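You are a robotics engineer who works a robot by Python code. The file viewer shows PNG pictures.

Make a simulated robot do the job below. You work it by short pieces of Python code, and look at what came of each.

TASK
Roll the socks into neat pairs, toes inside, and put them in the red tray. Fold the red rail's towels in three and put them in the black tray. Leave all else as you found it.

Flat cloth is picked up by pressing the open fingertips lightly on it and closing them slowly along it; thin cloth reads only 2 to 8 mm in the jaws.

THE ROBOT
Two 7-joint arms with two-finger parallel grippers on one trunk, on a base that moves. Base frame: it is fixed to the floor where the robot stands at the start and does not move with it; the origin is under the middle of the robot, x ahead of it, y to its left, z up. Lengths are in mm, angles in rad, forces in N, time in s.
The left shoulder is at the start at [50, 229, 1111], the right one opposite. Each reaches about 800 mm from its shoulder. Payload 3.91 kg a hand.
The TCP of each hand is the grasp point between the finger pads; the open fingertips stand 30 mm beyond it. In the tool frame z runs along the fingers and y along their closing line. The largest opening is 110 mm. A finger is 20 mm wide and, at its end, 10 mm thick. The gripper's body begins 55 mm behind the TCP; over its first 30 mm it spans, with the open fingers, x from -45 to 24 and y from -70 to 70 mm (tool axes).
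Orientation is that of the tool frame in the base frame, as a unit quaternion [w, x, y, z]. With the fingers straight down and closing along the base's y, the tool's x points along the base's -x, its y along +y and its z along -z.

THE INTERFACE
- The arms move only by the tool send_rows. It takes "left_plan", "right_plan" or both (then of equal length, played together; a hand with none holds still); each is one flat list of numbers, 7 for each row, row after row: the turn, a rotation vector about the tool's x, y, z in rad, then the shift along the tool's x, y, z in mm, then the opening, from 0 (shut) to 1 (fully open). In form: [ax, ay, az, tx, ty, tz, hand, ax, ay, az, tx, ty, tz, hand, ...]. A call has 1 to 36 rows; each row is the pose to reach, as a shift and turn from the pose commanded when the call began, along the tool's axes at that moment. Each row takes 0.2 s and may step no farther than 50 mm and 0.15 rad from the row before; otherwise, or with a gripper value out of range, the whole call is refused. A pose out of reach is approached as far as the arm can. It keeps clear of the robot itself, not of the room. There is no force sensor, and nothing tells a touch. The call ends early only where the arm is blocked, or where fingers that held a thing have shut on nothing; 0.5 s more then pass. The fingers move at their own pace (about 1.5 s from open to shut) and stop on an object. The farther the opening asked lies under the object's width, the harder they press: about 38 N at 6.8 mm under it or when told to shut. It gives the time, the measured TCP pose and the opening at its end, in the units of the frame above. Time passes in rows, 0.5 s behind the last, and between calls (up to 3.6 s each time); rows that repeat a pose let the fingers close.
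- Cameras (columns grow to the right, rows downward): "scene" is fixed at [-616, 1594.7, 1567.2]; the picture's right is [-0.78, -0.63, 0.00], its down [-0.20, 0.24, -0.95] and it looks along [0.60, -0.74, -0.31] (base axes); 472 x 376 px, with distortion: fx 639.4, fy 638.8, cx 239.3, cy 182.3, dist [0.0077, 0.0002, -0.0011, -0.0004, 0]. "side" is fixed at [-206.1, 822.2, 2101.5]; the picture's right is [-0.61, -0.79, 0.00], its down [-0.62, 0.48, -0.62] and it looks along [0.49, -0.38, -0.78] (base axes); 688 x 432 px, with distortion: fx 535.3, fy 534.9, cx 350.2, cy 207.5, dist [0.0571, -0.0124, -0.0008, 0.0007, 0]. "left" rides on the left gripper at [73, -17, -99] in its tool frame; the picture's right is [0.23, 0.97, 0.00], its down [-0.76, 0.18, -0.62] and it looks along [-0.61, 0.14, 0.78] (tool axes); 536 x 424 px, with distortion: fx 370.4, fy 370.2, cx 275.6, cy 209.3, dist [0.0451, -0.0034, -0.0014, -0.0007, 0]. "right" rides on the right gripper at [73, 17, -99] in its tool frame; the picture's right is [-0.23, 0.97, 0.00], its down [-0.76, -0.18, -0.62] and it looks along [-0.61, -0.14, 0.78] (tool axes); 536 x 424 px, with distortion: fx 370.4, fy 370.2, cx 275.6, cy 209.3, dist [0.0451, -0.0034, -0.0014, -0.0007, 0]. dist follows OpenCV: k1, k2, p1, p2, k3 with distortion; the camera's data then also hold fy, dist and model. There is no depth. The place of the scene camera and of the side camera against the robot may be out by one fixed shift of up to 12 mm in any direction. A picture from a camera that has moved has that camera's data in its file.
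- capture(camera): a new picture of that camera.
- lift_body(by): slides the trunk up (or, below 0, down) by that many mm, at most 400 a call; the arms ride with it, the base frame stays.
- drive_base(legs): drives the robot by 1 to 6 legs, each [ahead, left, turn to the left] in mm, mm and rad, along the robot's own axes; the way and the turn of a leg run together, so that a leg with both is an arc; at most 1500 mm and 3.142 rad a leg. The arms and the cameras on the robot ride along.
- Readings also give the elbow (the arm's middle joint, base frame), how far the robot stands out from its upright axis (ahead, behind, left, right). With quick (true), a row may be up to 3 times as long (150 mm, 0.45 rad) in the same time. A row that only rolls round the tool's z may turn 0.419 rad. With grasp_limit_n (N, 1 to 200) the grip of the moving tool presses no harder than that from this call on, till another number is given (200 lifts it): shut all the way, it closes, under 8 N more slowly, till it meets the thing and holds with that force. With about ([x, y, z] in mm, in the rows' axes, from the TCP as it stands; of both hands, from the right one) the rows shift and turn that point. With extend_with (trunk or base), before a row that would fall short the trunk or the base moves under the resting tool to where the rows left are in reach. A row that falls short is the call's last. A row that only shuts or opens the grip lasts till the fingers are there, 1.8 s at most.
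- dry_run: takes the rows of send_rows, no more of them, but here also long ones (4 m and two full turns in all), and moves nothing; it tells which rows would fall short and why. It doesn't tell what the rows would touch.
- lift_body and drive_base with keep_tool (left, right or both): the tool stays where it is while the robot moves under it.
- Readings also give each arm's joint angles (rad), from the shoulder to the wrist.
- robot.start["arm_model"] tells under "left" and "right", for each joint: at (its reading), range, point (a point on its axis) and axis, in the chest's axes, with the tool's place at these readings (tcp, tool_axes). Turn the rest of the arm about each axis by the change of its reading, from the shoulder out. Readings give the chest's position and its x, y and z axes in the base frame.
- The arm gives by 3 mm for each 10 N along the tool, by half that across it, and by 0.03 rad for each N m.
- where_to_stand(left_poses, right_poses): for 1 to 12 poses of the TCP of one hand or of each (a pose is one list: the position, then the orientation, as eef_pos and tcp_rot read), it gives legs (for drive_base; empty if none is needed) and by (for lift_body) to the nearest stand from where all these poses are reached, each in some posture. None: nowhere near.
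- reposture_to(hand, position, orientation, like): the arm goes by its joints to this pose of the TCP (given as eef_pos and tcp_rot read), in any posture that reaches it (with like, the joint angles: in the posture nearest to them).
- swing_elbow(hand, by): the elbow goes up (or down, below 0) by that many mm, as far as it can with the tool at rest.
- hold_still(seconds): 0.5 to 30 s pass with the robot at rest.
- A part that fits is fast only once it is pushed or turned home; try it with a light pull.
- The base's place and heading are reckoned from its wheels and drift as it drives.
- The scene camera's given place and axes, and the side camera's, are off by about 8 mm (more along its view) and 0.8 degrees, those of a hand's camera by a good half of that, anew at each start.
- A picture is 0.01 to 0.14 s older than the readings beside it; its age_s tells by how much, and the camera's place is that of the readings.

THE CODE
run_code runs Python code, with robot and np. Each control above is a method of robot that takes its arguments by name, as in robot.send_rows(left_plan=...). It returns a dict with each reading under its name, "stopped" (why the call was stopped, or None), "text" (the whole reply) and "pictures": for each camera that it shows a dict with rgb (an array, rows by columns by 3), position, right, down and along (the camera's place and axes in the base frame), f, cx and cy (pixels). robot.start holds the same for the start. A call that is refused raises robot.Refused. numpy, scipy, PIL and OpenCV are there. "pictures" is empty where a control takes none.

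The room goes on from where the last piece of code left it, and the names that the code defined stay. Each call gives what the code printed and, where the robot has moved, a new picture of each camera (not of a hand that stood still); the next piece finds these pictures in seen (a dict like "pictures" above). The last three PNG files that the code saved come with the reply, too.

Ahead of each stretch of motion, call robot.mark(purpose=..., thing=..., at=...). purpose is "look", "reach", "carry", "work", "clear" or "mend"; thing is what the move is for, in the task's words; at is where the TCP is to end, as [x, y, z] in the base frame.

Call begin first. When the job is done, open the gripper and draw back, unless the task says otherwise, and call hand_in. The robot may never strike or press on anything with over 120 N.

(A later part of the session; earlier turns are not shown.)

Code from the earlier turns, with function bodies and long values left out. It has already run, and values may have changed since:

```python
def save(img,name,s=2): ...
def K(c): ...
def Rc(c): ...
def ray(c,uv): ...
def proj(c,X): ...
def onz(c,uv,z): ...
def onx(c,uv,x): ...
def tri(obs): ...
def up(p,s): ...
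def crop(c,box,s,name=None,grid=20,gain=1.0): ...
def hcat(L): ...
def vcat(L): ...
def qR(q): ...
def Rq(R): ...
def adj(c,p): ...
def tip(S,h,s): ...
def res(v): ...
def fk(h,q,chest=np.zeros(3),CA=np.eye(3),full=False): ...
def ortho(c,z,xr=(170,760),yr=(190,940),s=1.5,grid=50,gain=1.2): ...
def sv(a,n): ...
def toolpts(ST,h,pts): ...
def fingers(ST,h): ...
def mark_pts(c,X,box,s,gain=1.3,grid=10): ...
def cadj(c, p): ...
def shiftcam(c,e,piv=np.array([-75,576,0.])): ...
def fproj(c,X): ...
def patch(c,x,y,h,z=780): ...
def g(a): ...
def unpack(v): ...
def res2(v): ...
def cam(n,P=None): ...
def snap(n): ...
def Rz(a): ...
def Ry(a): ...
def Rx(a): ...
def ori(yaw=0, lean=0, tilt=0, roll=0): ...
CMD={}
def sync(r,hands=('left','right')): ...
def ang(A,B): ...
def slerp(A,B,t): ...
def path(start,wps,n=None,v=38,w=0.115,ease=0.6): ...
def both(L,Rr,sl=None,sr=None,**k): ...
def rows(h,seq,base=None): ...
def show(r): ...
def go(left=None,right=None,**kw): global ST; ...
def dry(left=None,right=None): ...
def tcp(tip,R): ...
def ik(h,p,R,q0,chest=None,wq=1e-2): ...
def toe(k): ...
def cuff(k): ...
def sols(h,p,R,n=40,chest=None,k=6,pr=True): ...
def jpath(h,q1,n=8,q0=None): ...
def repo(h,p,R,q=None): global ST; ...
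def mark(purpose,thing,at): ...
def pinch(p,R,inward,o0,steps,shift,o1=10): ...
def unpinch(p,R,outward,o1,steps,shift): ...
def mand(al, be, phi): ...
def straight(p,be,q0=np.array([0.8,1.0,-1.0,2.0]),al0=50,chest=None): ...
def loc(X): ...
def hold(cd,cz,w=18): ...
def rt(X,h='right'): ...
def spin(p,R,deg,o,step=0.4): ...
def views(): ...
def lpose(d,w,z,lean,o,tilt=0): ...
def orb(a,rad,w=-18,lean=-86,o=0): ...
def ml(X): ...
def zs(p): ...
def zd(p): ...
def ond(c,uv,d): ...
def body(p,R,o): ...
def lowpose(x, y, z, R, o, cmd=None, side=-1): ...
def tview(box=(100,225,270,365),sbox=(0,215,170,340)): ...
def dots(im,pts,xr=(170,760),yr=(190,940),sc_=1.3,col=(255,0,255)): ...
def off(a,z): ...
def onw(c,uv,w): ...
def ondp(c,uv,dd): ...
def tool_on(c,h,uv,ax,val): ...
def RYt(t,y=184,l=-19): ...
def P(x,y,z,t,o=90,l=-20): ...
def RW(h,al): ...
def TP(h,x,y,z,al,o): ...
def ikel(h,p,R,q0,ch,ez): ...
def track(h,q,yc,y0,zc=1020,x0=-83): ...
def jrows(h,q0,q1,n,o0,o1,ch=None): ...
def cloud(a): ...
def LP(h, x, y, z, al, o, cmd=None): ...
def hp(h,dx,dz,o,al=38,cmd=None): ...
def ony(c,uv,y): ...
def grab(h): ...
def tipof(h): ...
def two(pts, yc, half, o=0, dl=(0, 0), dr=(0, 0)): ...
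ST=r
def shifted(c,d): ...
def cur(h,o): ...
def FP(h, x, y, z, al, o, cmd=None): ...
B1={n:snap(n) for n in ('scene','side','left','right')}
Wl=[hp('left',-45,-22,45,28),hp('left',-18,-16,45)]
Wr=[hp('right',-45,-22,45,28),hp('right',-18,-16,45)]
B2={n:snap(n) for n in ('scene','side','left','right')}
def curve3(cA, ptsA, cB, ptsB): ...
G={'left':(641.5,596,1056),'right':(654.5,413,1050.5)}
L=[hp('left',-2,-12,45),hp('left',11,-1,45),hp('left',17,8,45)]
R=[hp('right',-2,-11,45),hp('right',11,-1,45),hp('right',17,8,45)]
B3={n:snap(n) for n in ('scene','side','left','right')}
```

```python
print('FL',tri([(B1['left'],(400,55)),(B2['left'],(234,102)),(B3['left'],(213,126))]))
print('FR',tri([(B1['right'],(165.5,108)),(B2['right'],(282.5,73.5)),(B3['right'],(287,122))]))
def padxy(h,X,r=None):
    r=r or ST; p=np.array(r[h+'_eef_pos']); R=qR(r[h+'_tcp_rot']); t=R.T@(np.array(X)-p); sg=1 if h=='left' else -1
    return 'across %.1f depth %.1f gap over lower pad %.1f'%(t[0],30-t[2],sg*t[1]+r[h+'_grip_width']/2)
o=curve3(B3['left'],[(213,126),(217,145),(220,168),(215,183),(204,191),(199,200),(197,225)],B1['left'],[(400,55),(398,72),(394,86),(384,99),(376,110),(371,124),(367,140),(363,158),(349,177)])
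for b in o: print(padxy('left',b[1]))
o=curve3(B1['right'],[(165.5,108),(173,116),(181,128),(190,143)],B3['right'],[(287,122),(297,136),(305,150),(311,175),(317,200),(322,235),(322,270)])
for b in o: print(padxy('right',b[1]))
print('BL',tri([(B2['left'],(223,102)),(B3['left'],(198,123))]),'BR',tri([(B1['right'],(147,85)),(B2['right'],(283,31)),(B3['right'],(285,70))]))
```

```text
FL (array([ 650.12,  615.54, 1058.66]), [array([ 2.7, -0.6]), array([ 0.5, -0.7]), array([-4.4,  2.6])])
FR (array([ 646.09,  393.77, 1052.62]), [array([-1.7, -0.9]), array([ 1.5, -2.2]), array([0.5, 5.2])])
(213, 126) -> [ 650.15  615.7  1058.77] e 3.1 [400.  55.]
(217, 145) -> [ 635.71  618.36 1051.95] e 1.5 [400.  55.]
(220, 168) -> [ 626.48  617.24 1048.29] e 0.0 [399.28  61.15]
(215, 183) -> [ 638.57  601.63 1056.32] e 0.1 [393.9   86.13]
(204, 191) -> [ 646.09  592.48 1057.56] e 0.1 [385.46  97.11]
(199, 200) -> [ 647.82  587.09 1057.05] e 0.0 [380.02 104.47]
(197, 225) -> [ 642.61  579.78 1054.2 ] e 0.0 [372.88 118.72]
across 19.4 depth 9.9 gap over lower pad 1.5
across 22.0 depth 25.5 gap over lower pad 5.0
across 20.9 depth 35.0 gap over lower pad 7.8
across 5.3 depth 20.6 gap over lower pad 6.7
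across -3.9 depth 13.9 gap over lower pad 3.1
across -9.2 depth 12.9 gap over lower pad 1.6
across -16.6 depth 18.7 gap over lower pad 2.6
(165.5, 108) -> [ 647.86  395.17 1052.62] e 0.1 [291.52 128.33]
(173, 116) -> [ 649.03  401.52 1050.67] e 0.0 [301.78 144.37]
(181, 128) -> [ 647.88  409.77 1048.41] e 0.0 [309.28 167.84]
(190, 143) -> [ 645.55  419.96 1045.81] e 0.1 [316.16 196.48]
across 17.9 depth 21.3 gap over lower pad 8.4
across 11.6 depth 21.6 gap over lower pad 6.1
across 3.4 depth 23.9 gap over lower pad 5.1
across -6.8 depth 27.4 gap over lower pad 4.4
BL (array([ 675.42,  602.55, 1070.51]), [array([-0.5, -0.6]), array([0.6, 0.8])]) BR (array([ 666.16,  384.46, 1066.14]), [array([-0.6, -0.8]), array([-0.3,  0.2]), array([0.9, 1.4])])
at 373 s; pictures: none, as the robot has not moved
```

```python
def grab2(h,e=0):
    g=G[h]; d=np.array([0.788,0.616])*e
    f=lambda dx,dz,o,cmd=None: FP(h,g[0]+dx+d[0],g[1],g[2]+dz+d[1],38,o,cmd)
    return [f(-10.7,43.5,45),f(-10.7,43.5,37),f(-11,42.5,28),f(-12,41,19),f(-13,39.5,11),f(-14,38,3,0),f(-14,38,3,0)]
L,R=grab2('left',3),grab2('right',0)
mark('work','beige towel',L[-1][0]/2+R[-1][0]/2)
r=go(L,R,grasp_limit_n=20)
S={n:snap(n) for n in ('scene','side','left','right')}
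sv(hcat([crop(S['left'],(150,40,390,280),3,grid=20,gain=1.2),crop(S['right'],(150,20,390,260),3,grid=20,gain=1.2)]),'a.png')
```

```text
left [ 607.7  596.9 1075.8] err [ 0.55  0.9  -0.4 ] 0.005 grip 4.5 q [1.337, 0.534, -1.689, 1.265, -1.066, -1.19, 0.771] elb [236.8, 781.0, 1046.0]
right [ 617.   413.3 1067.8] err [-0.78  0.3  -1.05] 0.005 grip 4.2 q [1.403, -0.033, -1.906, 0.831, -0.794, -1.307, 0.731] elb [270.0, 211.0, 1053.9]
t 375.3 chest [-82.8, 411.4, 1112.4] stopped: None
at 376 s; pictures: scene, right, left, side, a.png
```

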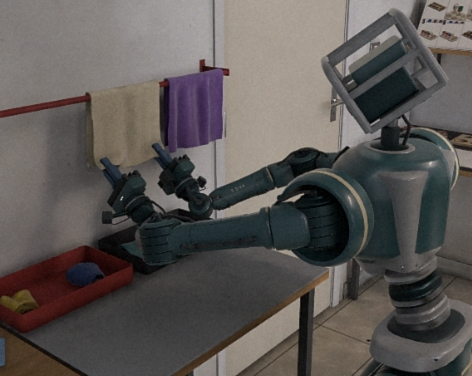

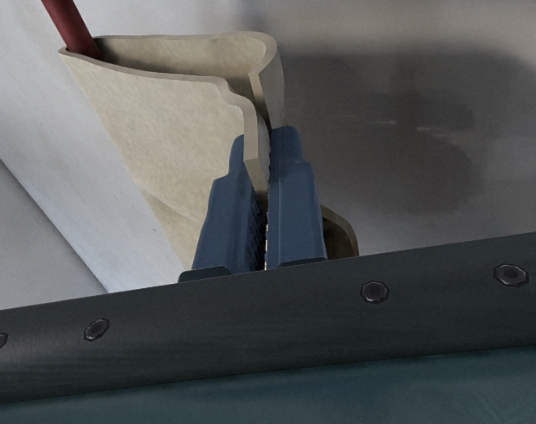

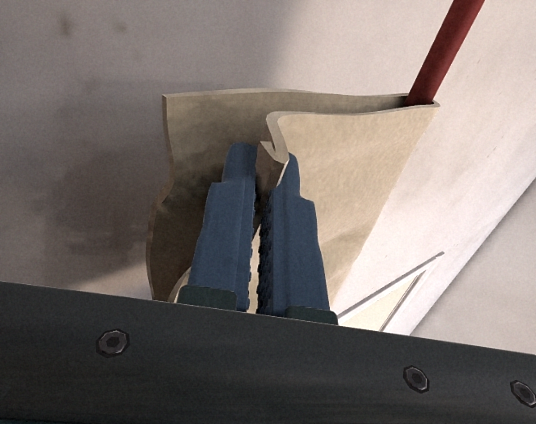

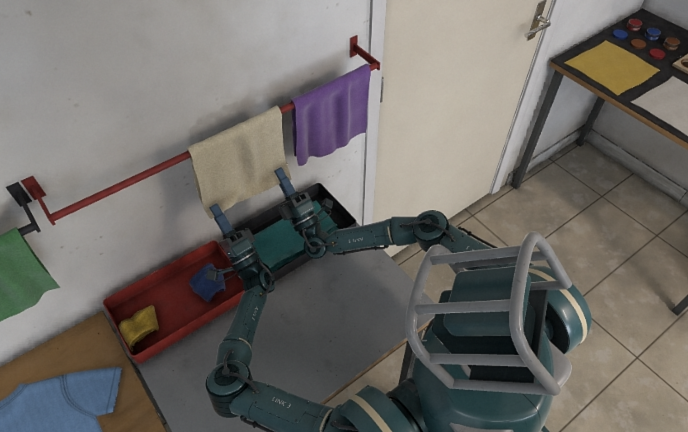

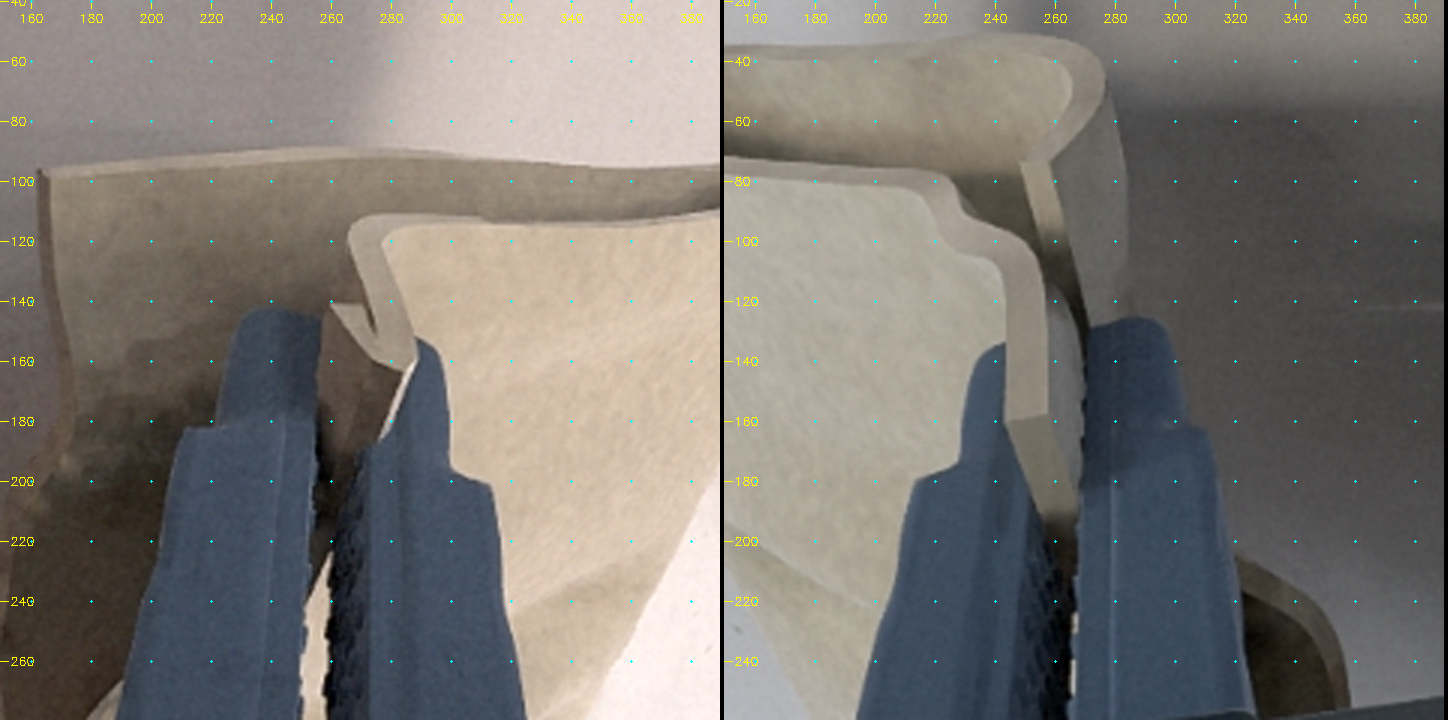

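```python
print(tipof('left'),tipof('right'))
Wl=[TP('left',600,597,1112,30,0),TP('left',555,598,1148,19,0)]
Wr=[TP('right',606,412,1106,30,0),TP('right',555,410,1144,19,0)]
L,R=both(Wl,Wr,v=26,ease=0.3); print(len(L))
mark('carry','beige towel',L[-1][0]/2+R[-1][0]/2)
r=go(L,R)
```

```text
[ 630.79  596.   1094.67] [ 641.42  413.   1087.32]
5
left [ 527.3  598.9 1137.9] err [ 0.67  0.9  -0.33] 0.004 grip 4.5 q [1.515, 0.829, -1.618, 1.913, -0.471, -1.147, 0.241] elb [192.1, 854.9, 1098.0]
right [ 525.2  410.4 1133.4] err [-1.43  0.4  -0.83] 0.002 grip 4.5 q [1.6, 0.253, -1.731, 1.646, -0.342, -1.45, 0.209] elb [271.0, 123.0, 1117.0]
t 377.8 chest [-82.7, 411.6, 1111.3] stopped: None
at 378 s; pictures: scene, right, left, side
```

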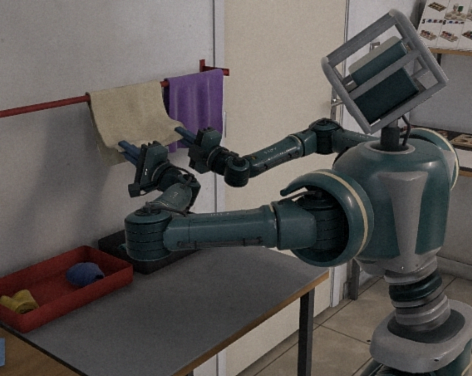

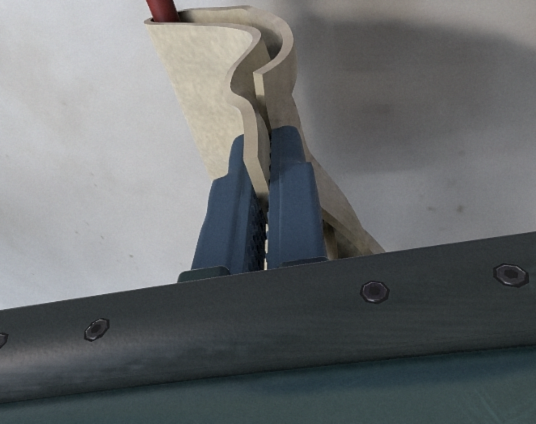

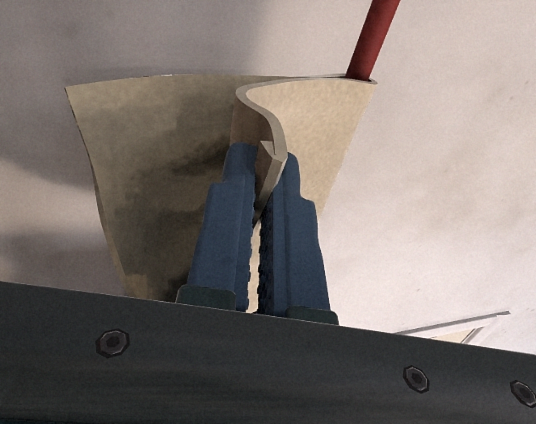

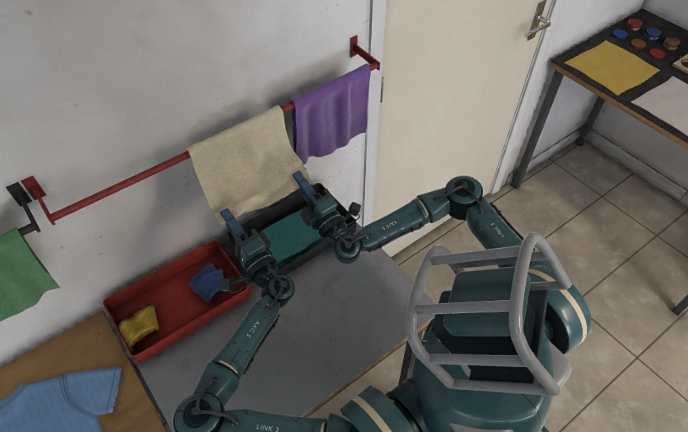

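```python
gl,gr=grab2('left',3),grab2('right',0)
Wl=[TP('left',600,597,1110,30,0),TP('left',636,596,1086,38,0)]
Wr=[TP('right',606,412,1106,30,0),gr[-1]]
L,R=both(Wl,Wr,v=26,ease=0.5); print(len(L))
mark('mend','beige towel',R[-1][0])
r=go(L,R)
R=[gr[4],gr[3],gr[2],gr[1],hp('right',14,7,45)]
r=go(None,R,grasp_limit_n=200)
B4={n:snap(n) for n in ('scene','side','left','right')}
sv(hcat([crop(B4['left'],(150,40,390,280),3,grid=20,gain=1.2),crop(B4['right'],(170,40,410,280),3,grid=20,gain=1.2)]),'a.png')
```

```text
5
left [ 613.   596.4 1067.2] err [ 0.64  0.4  -0.33] 0.007 grip 4.5 q [1.307, 0.518, -1.656, 1.225, -1.103, -1.168, 0.794] elb [236.8, 776.1, 1036.0]
right [ 616.8  412.8 1068.1] err [-0.98 -0.2  -0.75] 0.007 grip 4.5 q [1.401, -0.024, -1.89, 0.843, -0.805, -1.299, 0.719] elb [270.8, 208.1, 1053.0]
t 379.3 chest [-82.8, 411.5, 1110.9] stopped: None
left [ 613.7  597.1 1067.2] err [ 1.34  1.1  -0.33] 0.003 grip 4.5 q [1.307, 0.517, -1.658, 1.218, -1.108, -1.168, 0.798] elb [236.8, 776.1, 1036.0]
right [ 630.4  413.5 1055.8] err [-0.61  0.5  -0.96] 0.001 grip 44.8 q [1.361, -0.096, -1.902, 0.668, -0.836, -1.251, 0.806] elb [265.0, 230.0, 1041.1]
t 380.8 chest [-82.7, 411.6, 1110.9] stopped: None
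at 381 s; pictures: scene, right, left, side, a.png
```

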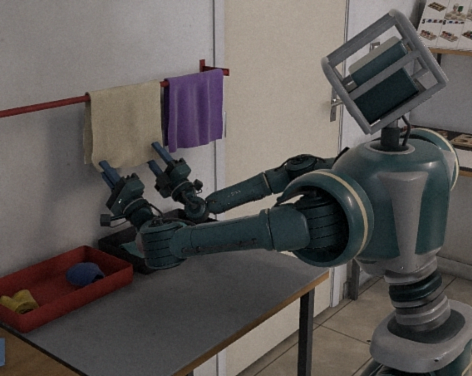

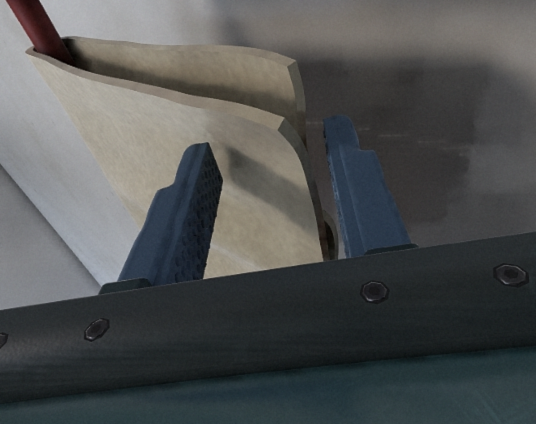

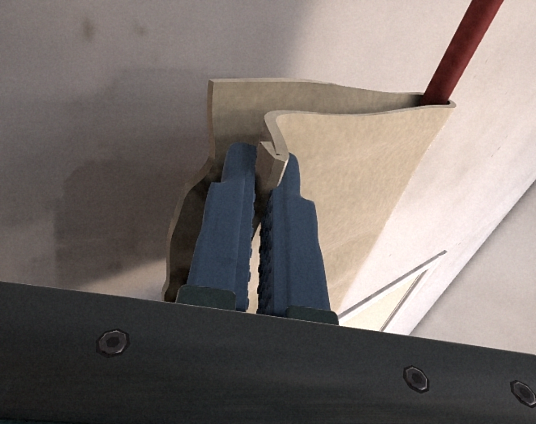

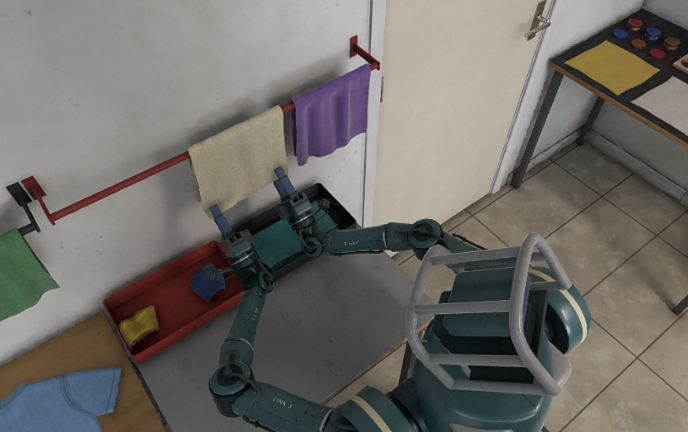

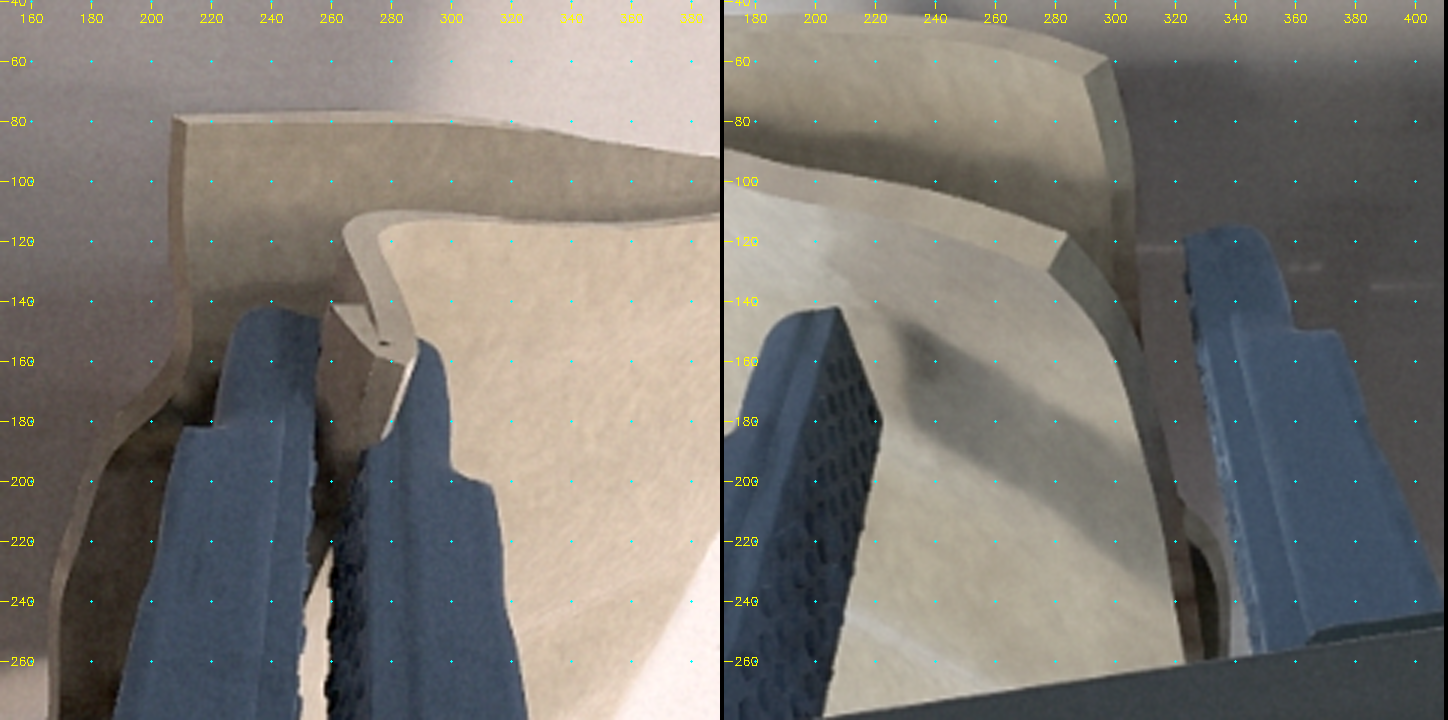

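```python
c=B4['right']
print('front corner y=394',ony(c,(278,130),394),' z=1052',onz(c,(278,130),1052))
for uv in [(290,142),(299,157),(305,178),(311,205),(318,240)]:
    X=onz(c,uv,1051); print(uv,X,padxy('right',X))
print('back corner',ony(c,(289.5,65),384.5))
for uv in [(289.5,65),(295,85),(297,105),(306,130),(308,150)]: print(uv,onz(c,uv,1066))
sv(hcat([crop(B2['side'],(255,150,305,195),12,grid=5,gain=1.3),crop(B4['side'],(255,150,305,195),12,grid=5,gain=1.3)]),'b.png')
```

```text
front corner y=394 [ 640.37  394.   1052.29]  z=1052 [ 640.08  393.8  1052.  ]
(290, 142) [ 643.28  399.88 1051.  ] across 13.6 depth 22.8 gap over lower pad 10.7
(299, 157) [ 646.12  407.54 1051.  ] across 6.0 depth 20.6 gap over lower pad 9.0
(305, 178) [ 646.94  417.17 1051.  ] across -3.7 depth 19.9 gap over lower pad 8.4
(311, 205) [ 647.12  430.28 1051.  ] across -16.8 depth 19.8 gap over lower pad 8.3
(318, 240) [ 646.9   449.34 1051.  ] across -35.8 depth 19.9 gap over lower pad 8.4
back corner [ 667.81  384.5  1065.58]
(289.5, 65) [ 668.31  384.71 1066.  ]
(295, 85) [ 669.24  392.62 1066.  ]
(297, 105) [ 668.15  400.2  1066.  ]
(306, 130) [ 670.74  412.58 1066.  ]
(308, 150) [ 669.58  421.58 1066.  ]
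at 381 s; pictures: b.png
```

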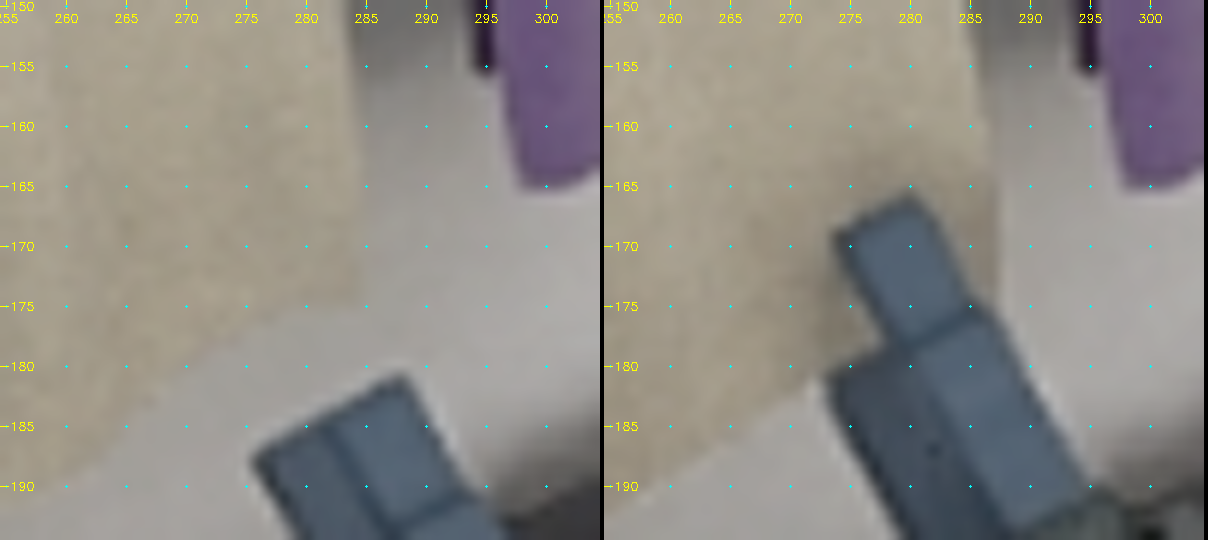

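```python
y=413
R=[LP('right',662.5,y,1061,38,45),LP('right',655,y,1068,38,37),LP('right',647,y,1075,38,26),LP('right',640,y,1080,38,14),LP('right',637,y,1081,38,3,0),LP('right',637,y,1081,38,3,0),LP('right',637,y,1081,38,3,0)]
mark('mend','beige towel',R[-1][0])
r=go(None,R,grasp_limit_n=20)
B4={n:snap(n) for n in ('left','right')}
sv(hcat([crop(B4['left'],(150,40,390,280),3,grid=20,gain=1.2),crop(B4['right'],(150,0,390,240),3,grid=20,gain=1.2)]),'a.png')
```

```text
left [ 613.7  597.1 1067.2] err [ 1.34  1.1  -0.33] 0.003 grip 4.5 q [1.306, 0.517, -1.658, 1.216, -1.108, -1.168, 0.799] elb [237.0, 774.9, 1037.1]
right [ 611.8  413.3 1063.1] err [-0.64  0.3  -0.61] 0.004 grip 4.2 q [1.403, -0.021, -1.918, 0.864, -0.789, -1.328, 0.726] elb [271.1, 207.0, 1052.9]
t 382.8 chest [-82.7, 411.6, 1111.5] stopped: None
at 383 s; pictures: scene, right, side, a.png
```

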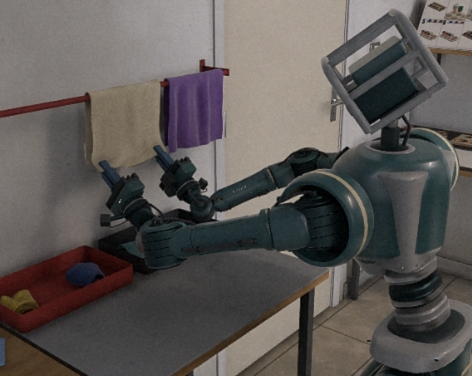

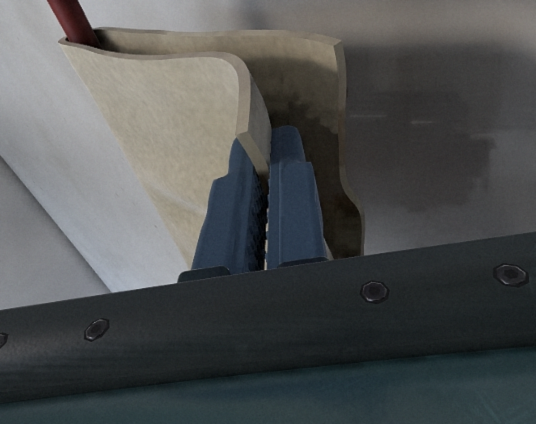

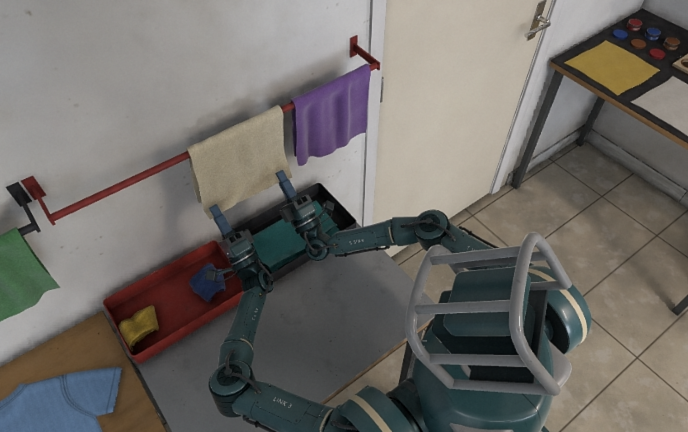

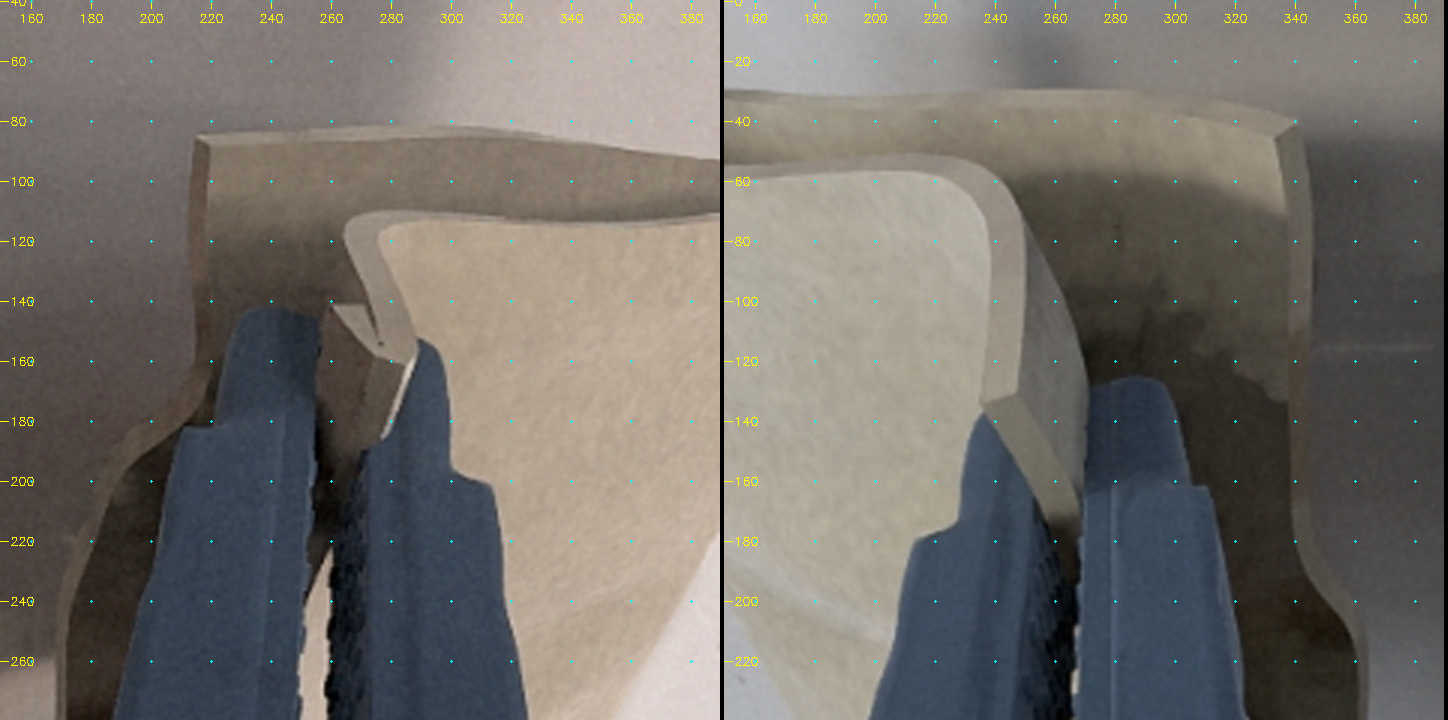

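```python
pts=[(603,1108,30),(520,1170,12),(425,1250,-6),(342,1310,-20)]
Wl=[TP('left',x,596+4*(i+1)/4,z+2,a,0) for i,(x,z,a) in enumerate(pts)]
Wr=[TP('right',x,413-4*(i+1)/4,z,a,0) for i,(x,z,a) in enumerate(pts)]
L,R=both(Wl,Wr,v=32); print(len(L)); d=dry(L,R)
if 'every row' in d['text']:
    mark('carry','beige towel',L[-1][0]/2+R[-1][0]/2)
    r=go(L,R)
```

```text
14
right hand would fall short: row 14 (row 14: the arm would meet the robot's body; short by 11.0 mm and 0.017 rad; the last pose is in reach with the trunk moved by -50.0 mm; with extend_with the robot looks for a place from which the rows are in reach)
at 383 s; pictures: scene, side
```

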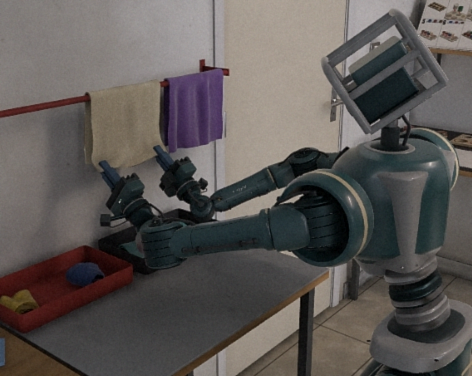

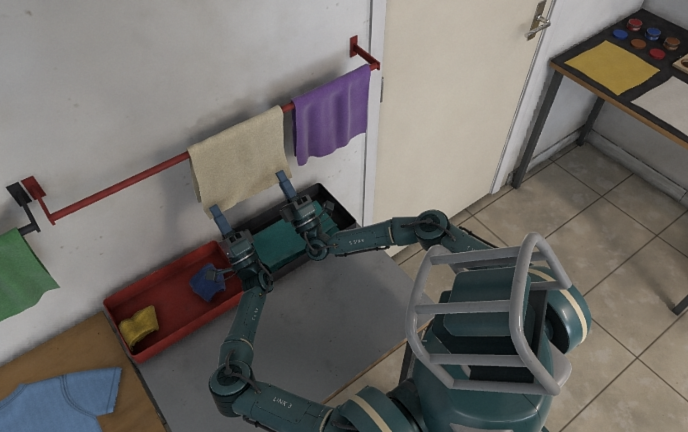

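```python
pts=[(603,1108,30),(520,1175,12),(425,1265,-6),(347,1338,-20)]
Wl=[TP('left',x,596+4*(i+1)/4,z+2,a,0) for i,(x,z,a) in enumerate(pts)]
Wr=[TP('right',x,413-4*(i+1)/4,z,a,0) for i,(x,z,a) in enumerate(pts)]
L,R=both(Wl,Wr,v=32); print(len(L)); d=dry(L,R)
if 'every row' in d['text']:
    mark('carry','beige towel',L[-1][0]/2+R[-1][0]/2)
    r=go(L,R)
```

```text
14
every row is in reach
left [ 319.6  600.2 1350.3] err [0.79 0.2  0.04] 0.001 grip 4.5 q [2.269, 0.836, -1.148, 2.047, 1.269, -1.742, -0.457] elb [133.0, 858.2, 1259.9]
right [ 318.6  409.1 1348. ] err [-0.21  0.1  -0.26] 0.007 grip 3.1 q [2.304, 0.236, -1.22, 1.773, 1.14, -1.864, -0.182] elb [189.0, 128.0, 1320.9]
t 386.2 chest [-82.5, 411.5, 1111.5] stopped: None
at 386 s; pictures: scene, right, left, side
```

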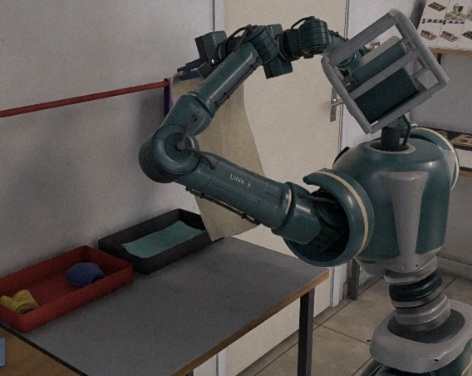

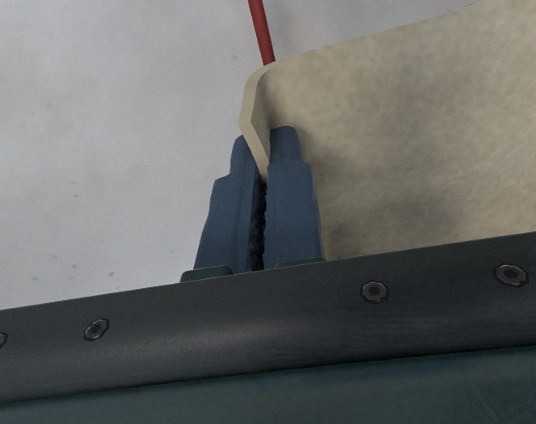

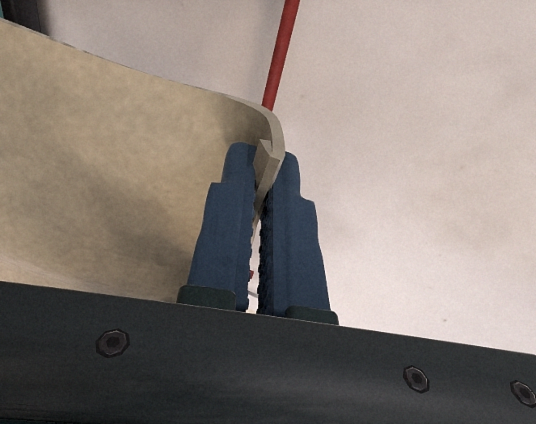

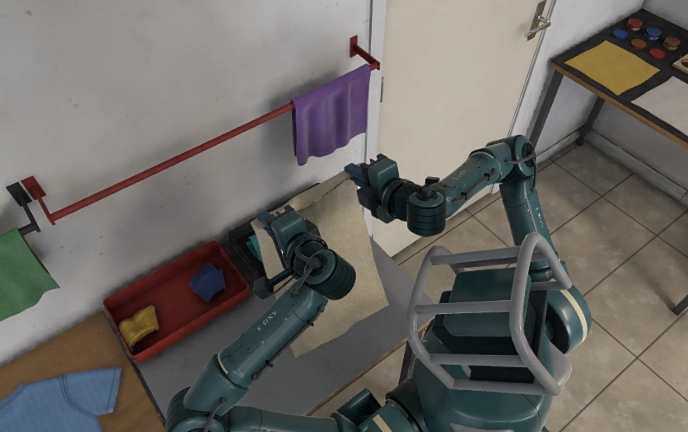

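```python
Wl,Wr=two([(458,1277,-34),(516,1203,-45)],[436,397],96.5)
L1,R1=both(Wl,Wr,v=24); print(len(L1))
mark('carry','beige towel',L1[-1][0]/2+R1[-1][0]/2)
r=go(L1,R1)
```

```text
12
left [ 495.8  493.8 1223.8] err [ 1.01  0.3  -0.41] 0.003 grip 4.5 q [1.995, 0.386, -1.37, 1.429, 1.227, -1.581, -0.56] elb [234.8, 737.9, 1236.1]
right [ 494.7  300.8 1223. ] err [-0.09  0.3  -1.21] 0.002 grip 3.1 q [2.025, 0.461, -1.417, 1.47, 1.278, -1.543, -0.585] elb [222.0, 60.9, 1238.9]
t 389.1 chest [-82.7, 411.5, 1111.1] stopped: None
at 389 s; pictures: scene, right, left, side
```

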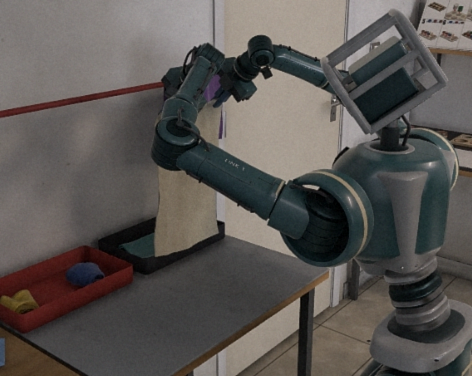

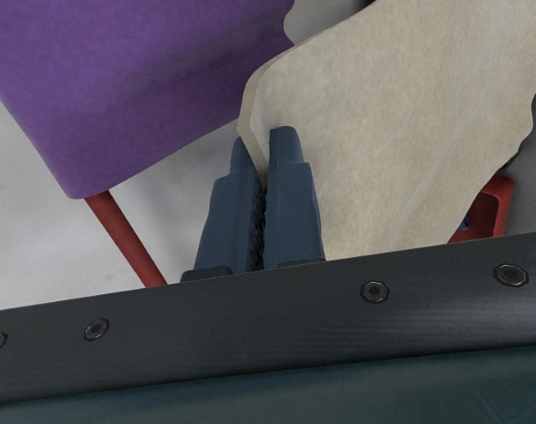

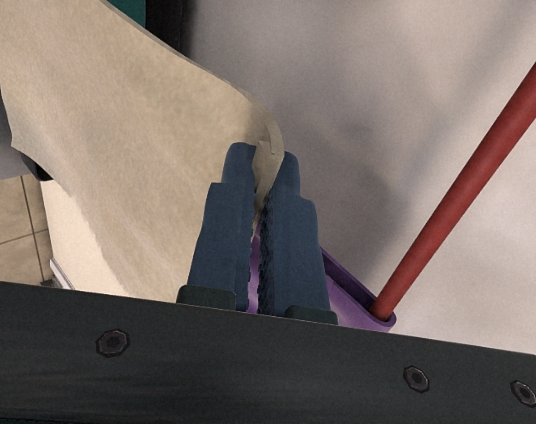

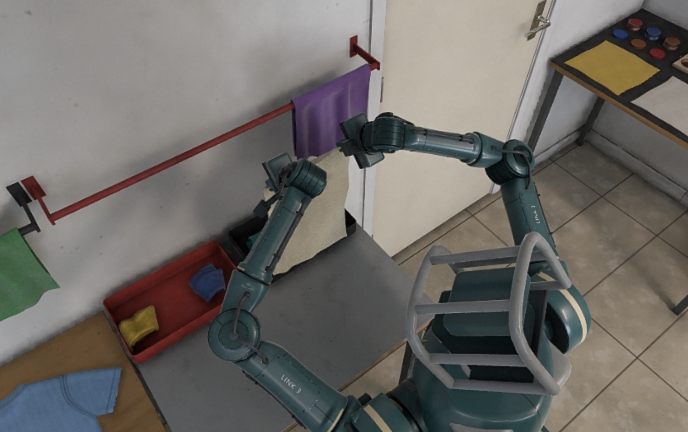

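```python
S={n:snap(n) for n in ('scene','side','left','right')}
sv(hcat([crop(S['left'],(170,80,360,280),3,grid=20,gain=1.3),crop(S['right'],(170,40,360,240),3,grid=20,gain=1.3)]),'c.png')
sv(hcat([crop(S['scene'],(150,210,250,280),6,grid=10,gain=1.5),crop(S['side'],(265,225,365,295),6,grid=10,gain=1.2)]),'a.png')
```

```text
at 392 s; pictures: c.png, a.png
```

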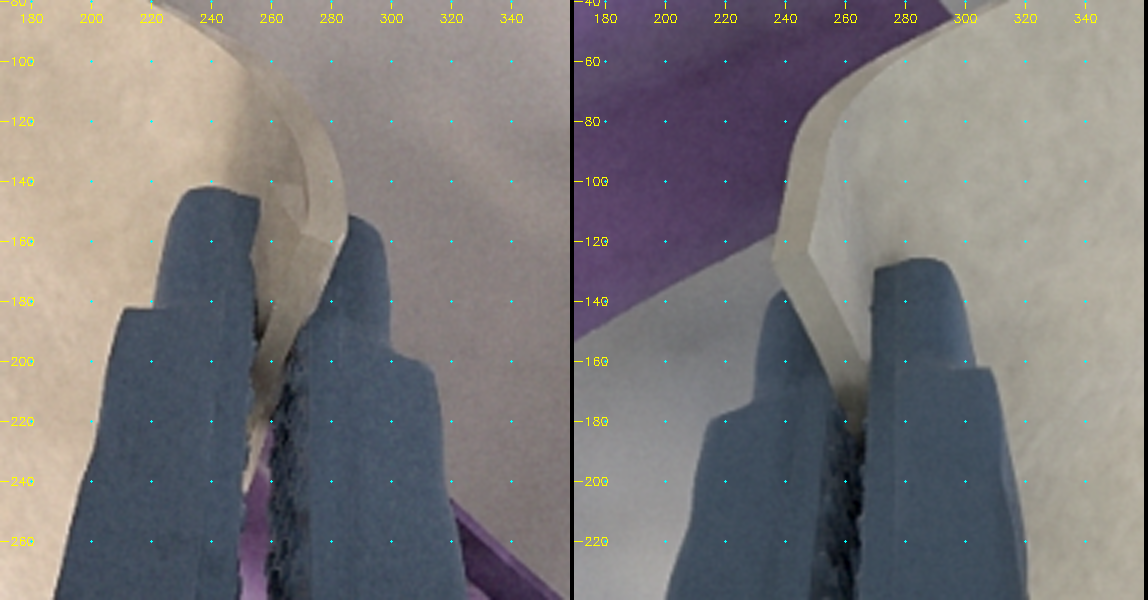

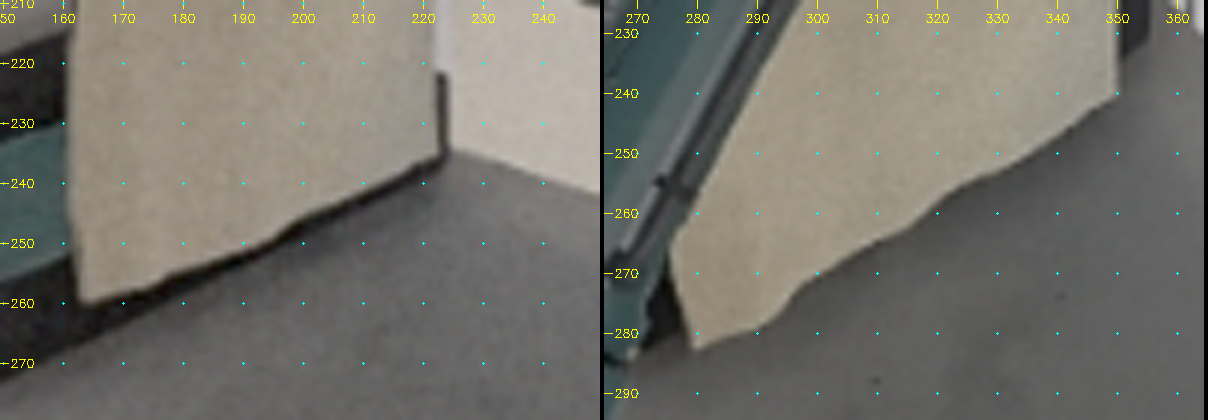

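```python
print('LL',tri([(S['scene'],(162.8,260.3)),(S['side'],(279.3,282.7))]))
print('LR',tri([(S['scene'],(222.3,235)),(S['side'],(350,240.3))]))
```

```text
LL (array([504.76, 527.87, 816.69]), [array([0.3, 0.1]), array([-0.3, -0.1])])
LR (array([506.43, 283.3 , 806.93]), [array([0.4, 0.1]), array([-0.4, -0.1])])
at 392 s; pictures: none, as the robot has not moved
```

```python
Wl,Wr=two([(512,1186,-46),(476,1166,-50),(410,1098,-62),(338,1022,-76),(280,955,-87),(248,903,-90)],[393,391,391,391,391,391],96.5,dl=(0,-7))
L,R=both(Wl,Wr,v=30); print(len(L))
mark('work','beige towel',L[-1][0]/2+R[-1][0]/2)
r=go(L,R)
S={n:snap(n) for n in ('scene','side','left','right')}
sv(hcat([ortho(S['side'],779,(170,600),(220,580),2),ortho(S['scene'],779,(170,600),(220,580),2,gain=1.5)]),'a.png')
sv(hcat([ortho(S['left'],784,(170,600),(220,580),2,gain=1.2),ortho(S['right'],781.5,(170,600),(220,580),2,gain=1.2)]),'b.png')
```

```text
15
left [249.1 488.2 925.6] err [ 1.1  0.7 -0.4] 0.005 grip 4.5 q [1.522, 0.562, -1.506, 2.169, 1.56, -1.628, 0.04] elb [240.9, 788.1, 1098.8]
right [247.  294.8 933.1] err [-1.   0.3  0.1] 0.004 grip 3.1 q [1.592, 0.705, -1.55, 2.236, 1.609, -1.59, -0.042] elb [215.0, -4.0, 1117.0]
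t 395.4 chest [-82.7, 411.7, 1111.3] stopped: None
at 396 s; pictures: scene, right, left, side, a.png, b.png
```

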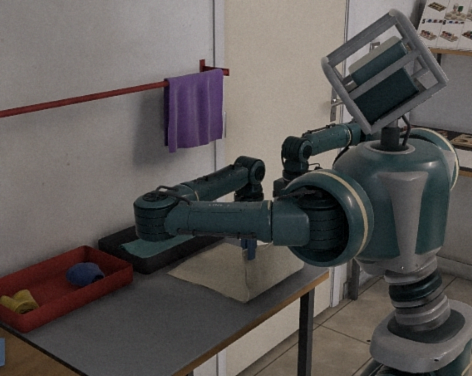

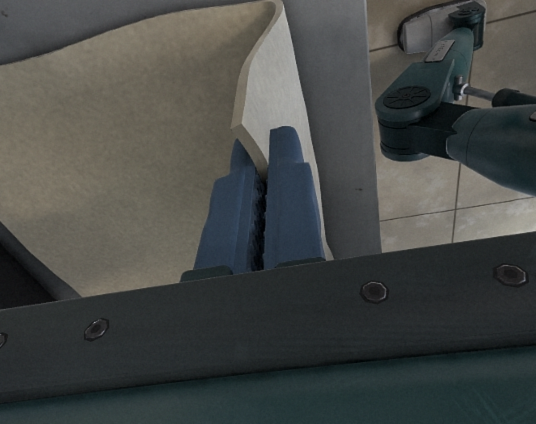

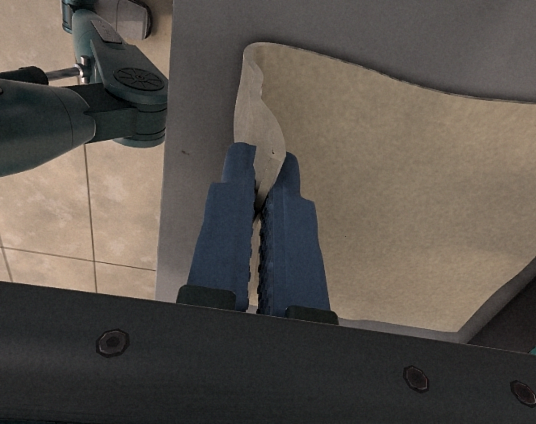

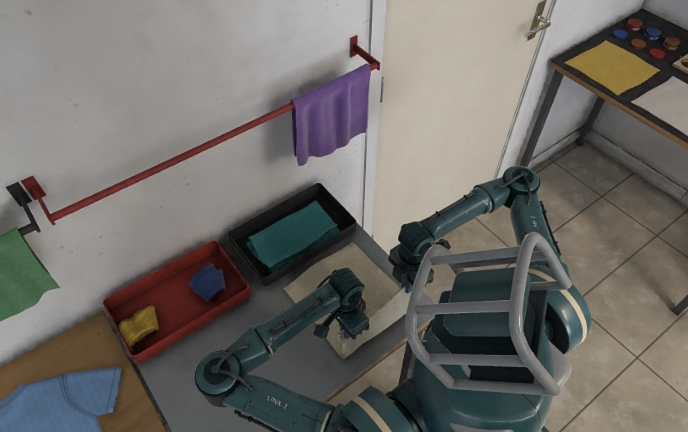

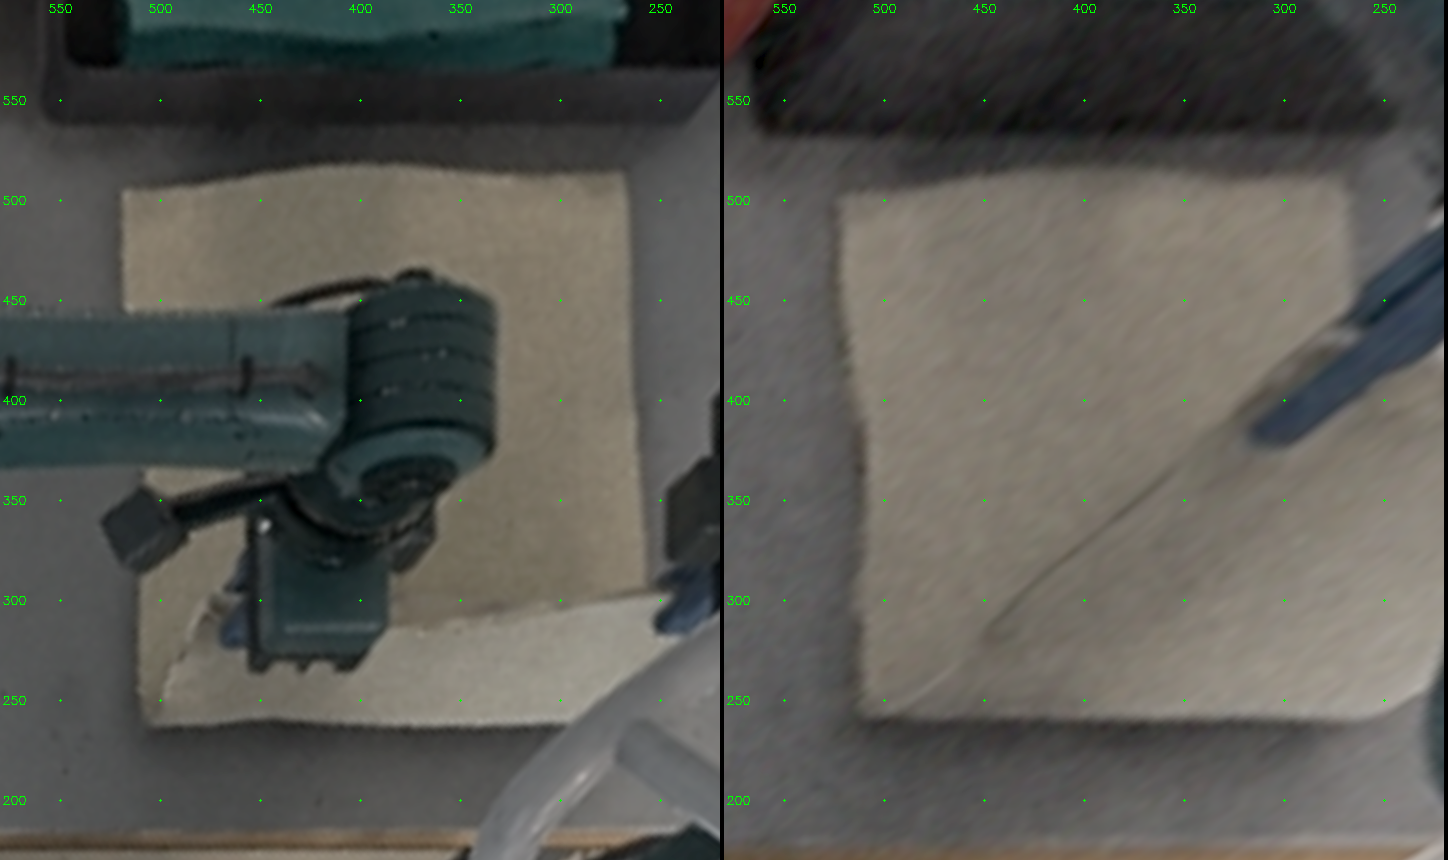

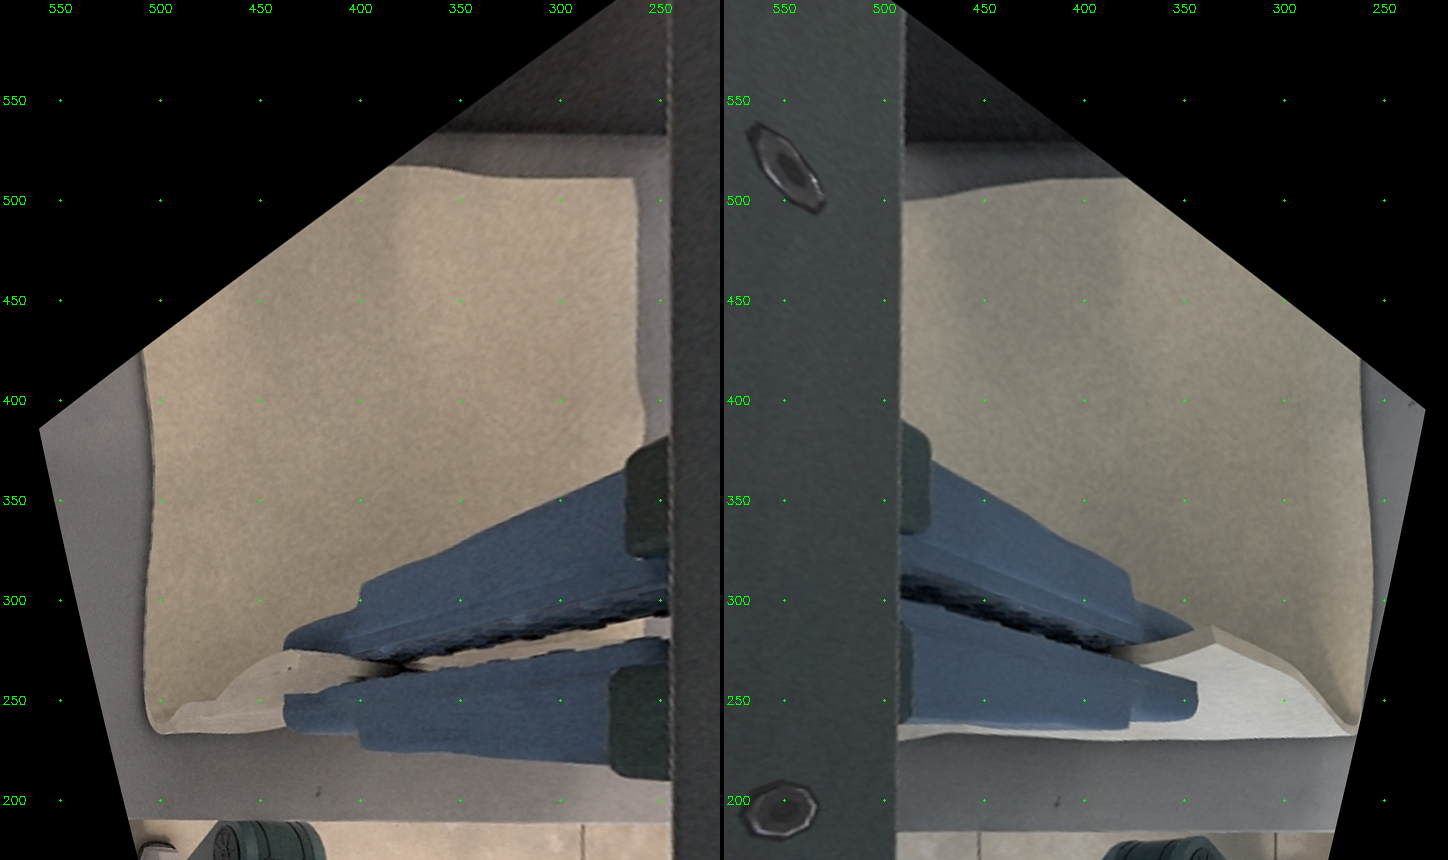

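```python
Wl=[TP('left',244,487,879,-91,0),TP('left',262,486,858,-95,0),TP('left',294,485,824,-101,0),TP('left',312,484.5,796,-106,0)]
Wr=[TP('right',250,293,887,-91,0),TP('right',272,292,864,-95,0),TP('right',309,290,826,-101,0),TP('right',329,289.5,794,-106,0)]
L,R=both(Wl,Wr,v=22); print(len(L))
mark('work','beige towel',L[-1][0]/2+R[-1][0]/2)
r=go(L,R)
S={n:snap(n) for n in ('scene','side','left','right')}
sv(hcat([ortho(S['side'],783,(170,600),(220,580),2),ortho(S['scene'],783,(170,600),(220,580),2,gain=1.5)]),'a.png')
```

```text
8
left [321.  485.4 824.1] err [ 0.73  0.9  -0.74] 0.005 grip 4.5 q [1.346, 0.452, -1.606, 1.641, 1.616, -1.55, -0.384] elb [248.1, 756.9, 1046.0]
right [336.2 289.9 823. ] err [-1.07  0.4   0.16] 0.002 grip 3.1 q [1.391, 0.55, -1.66, 1.628, 1.651, -1.531, -0.501] elb [235.9, 37.0, 1060.1]
t 397.6 chest [-82.8, 411.7, 1111.2] stopped: None
at 398 s; pictures: scene, right, left, side, a.png
```

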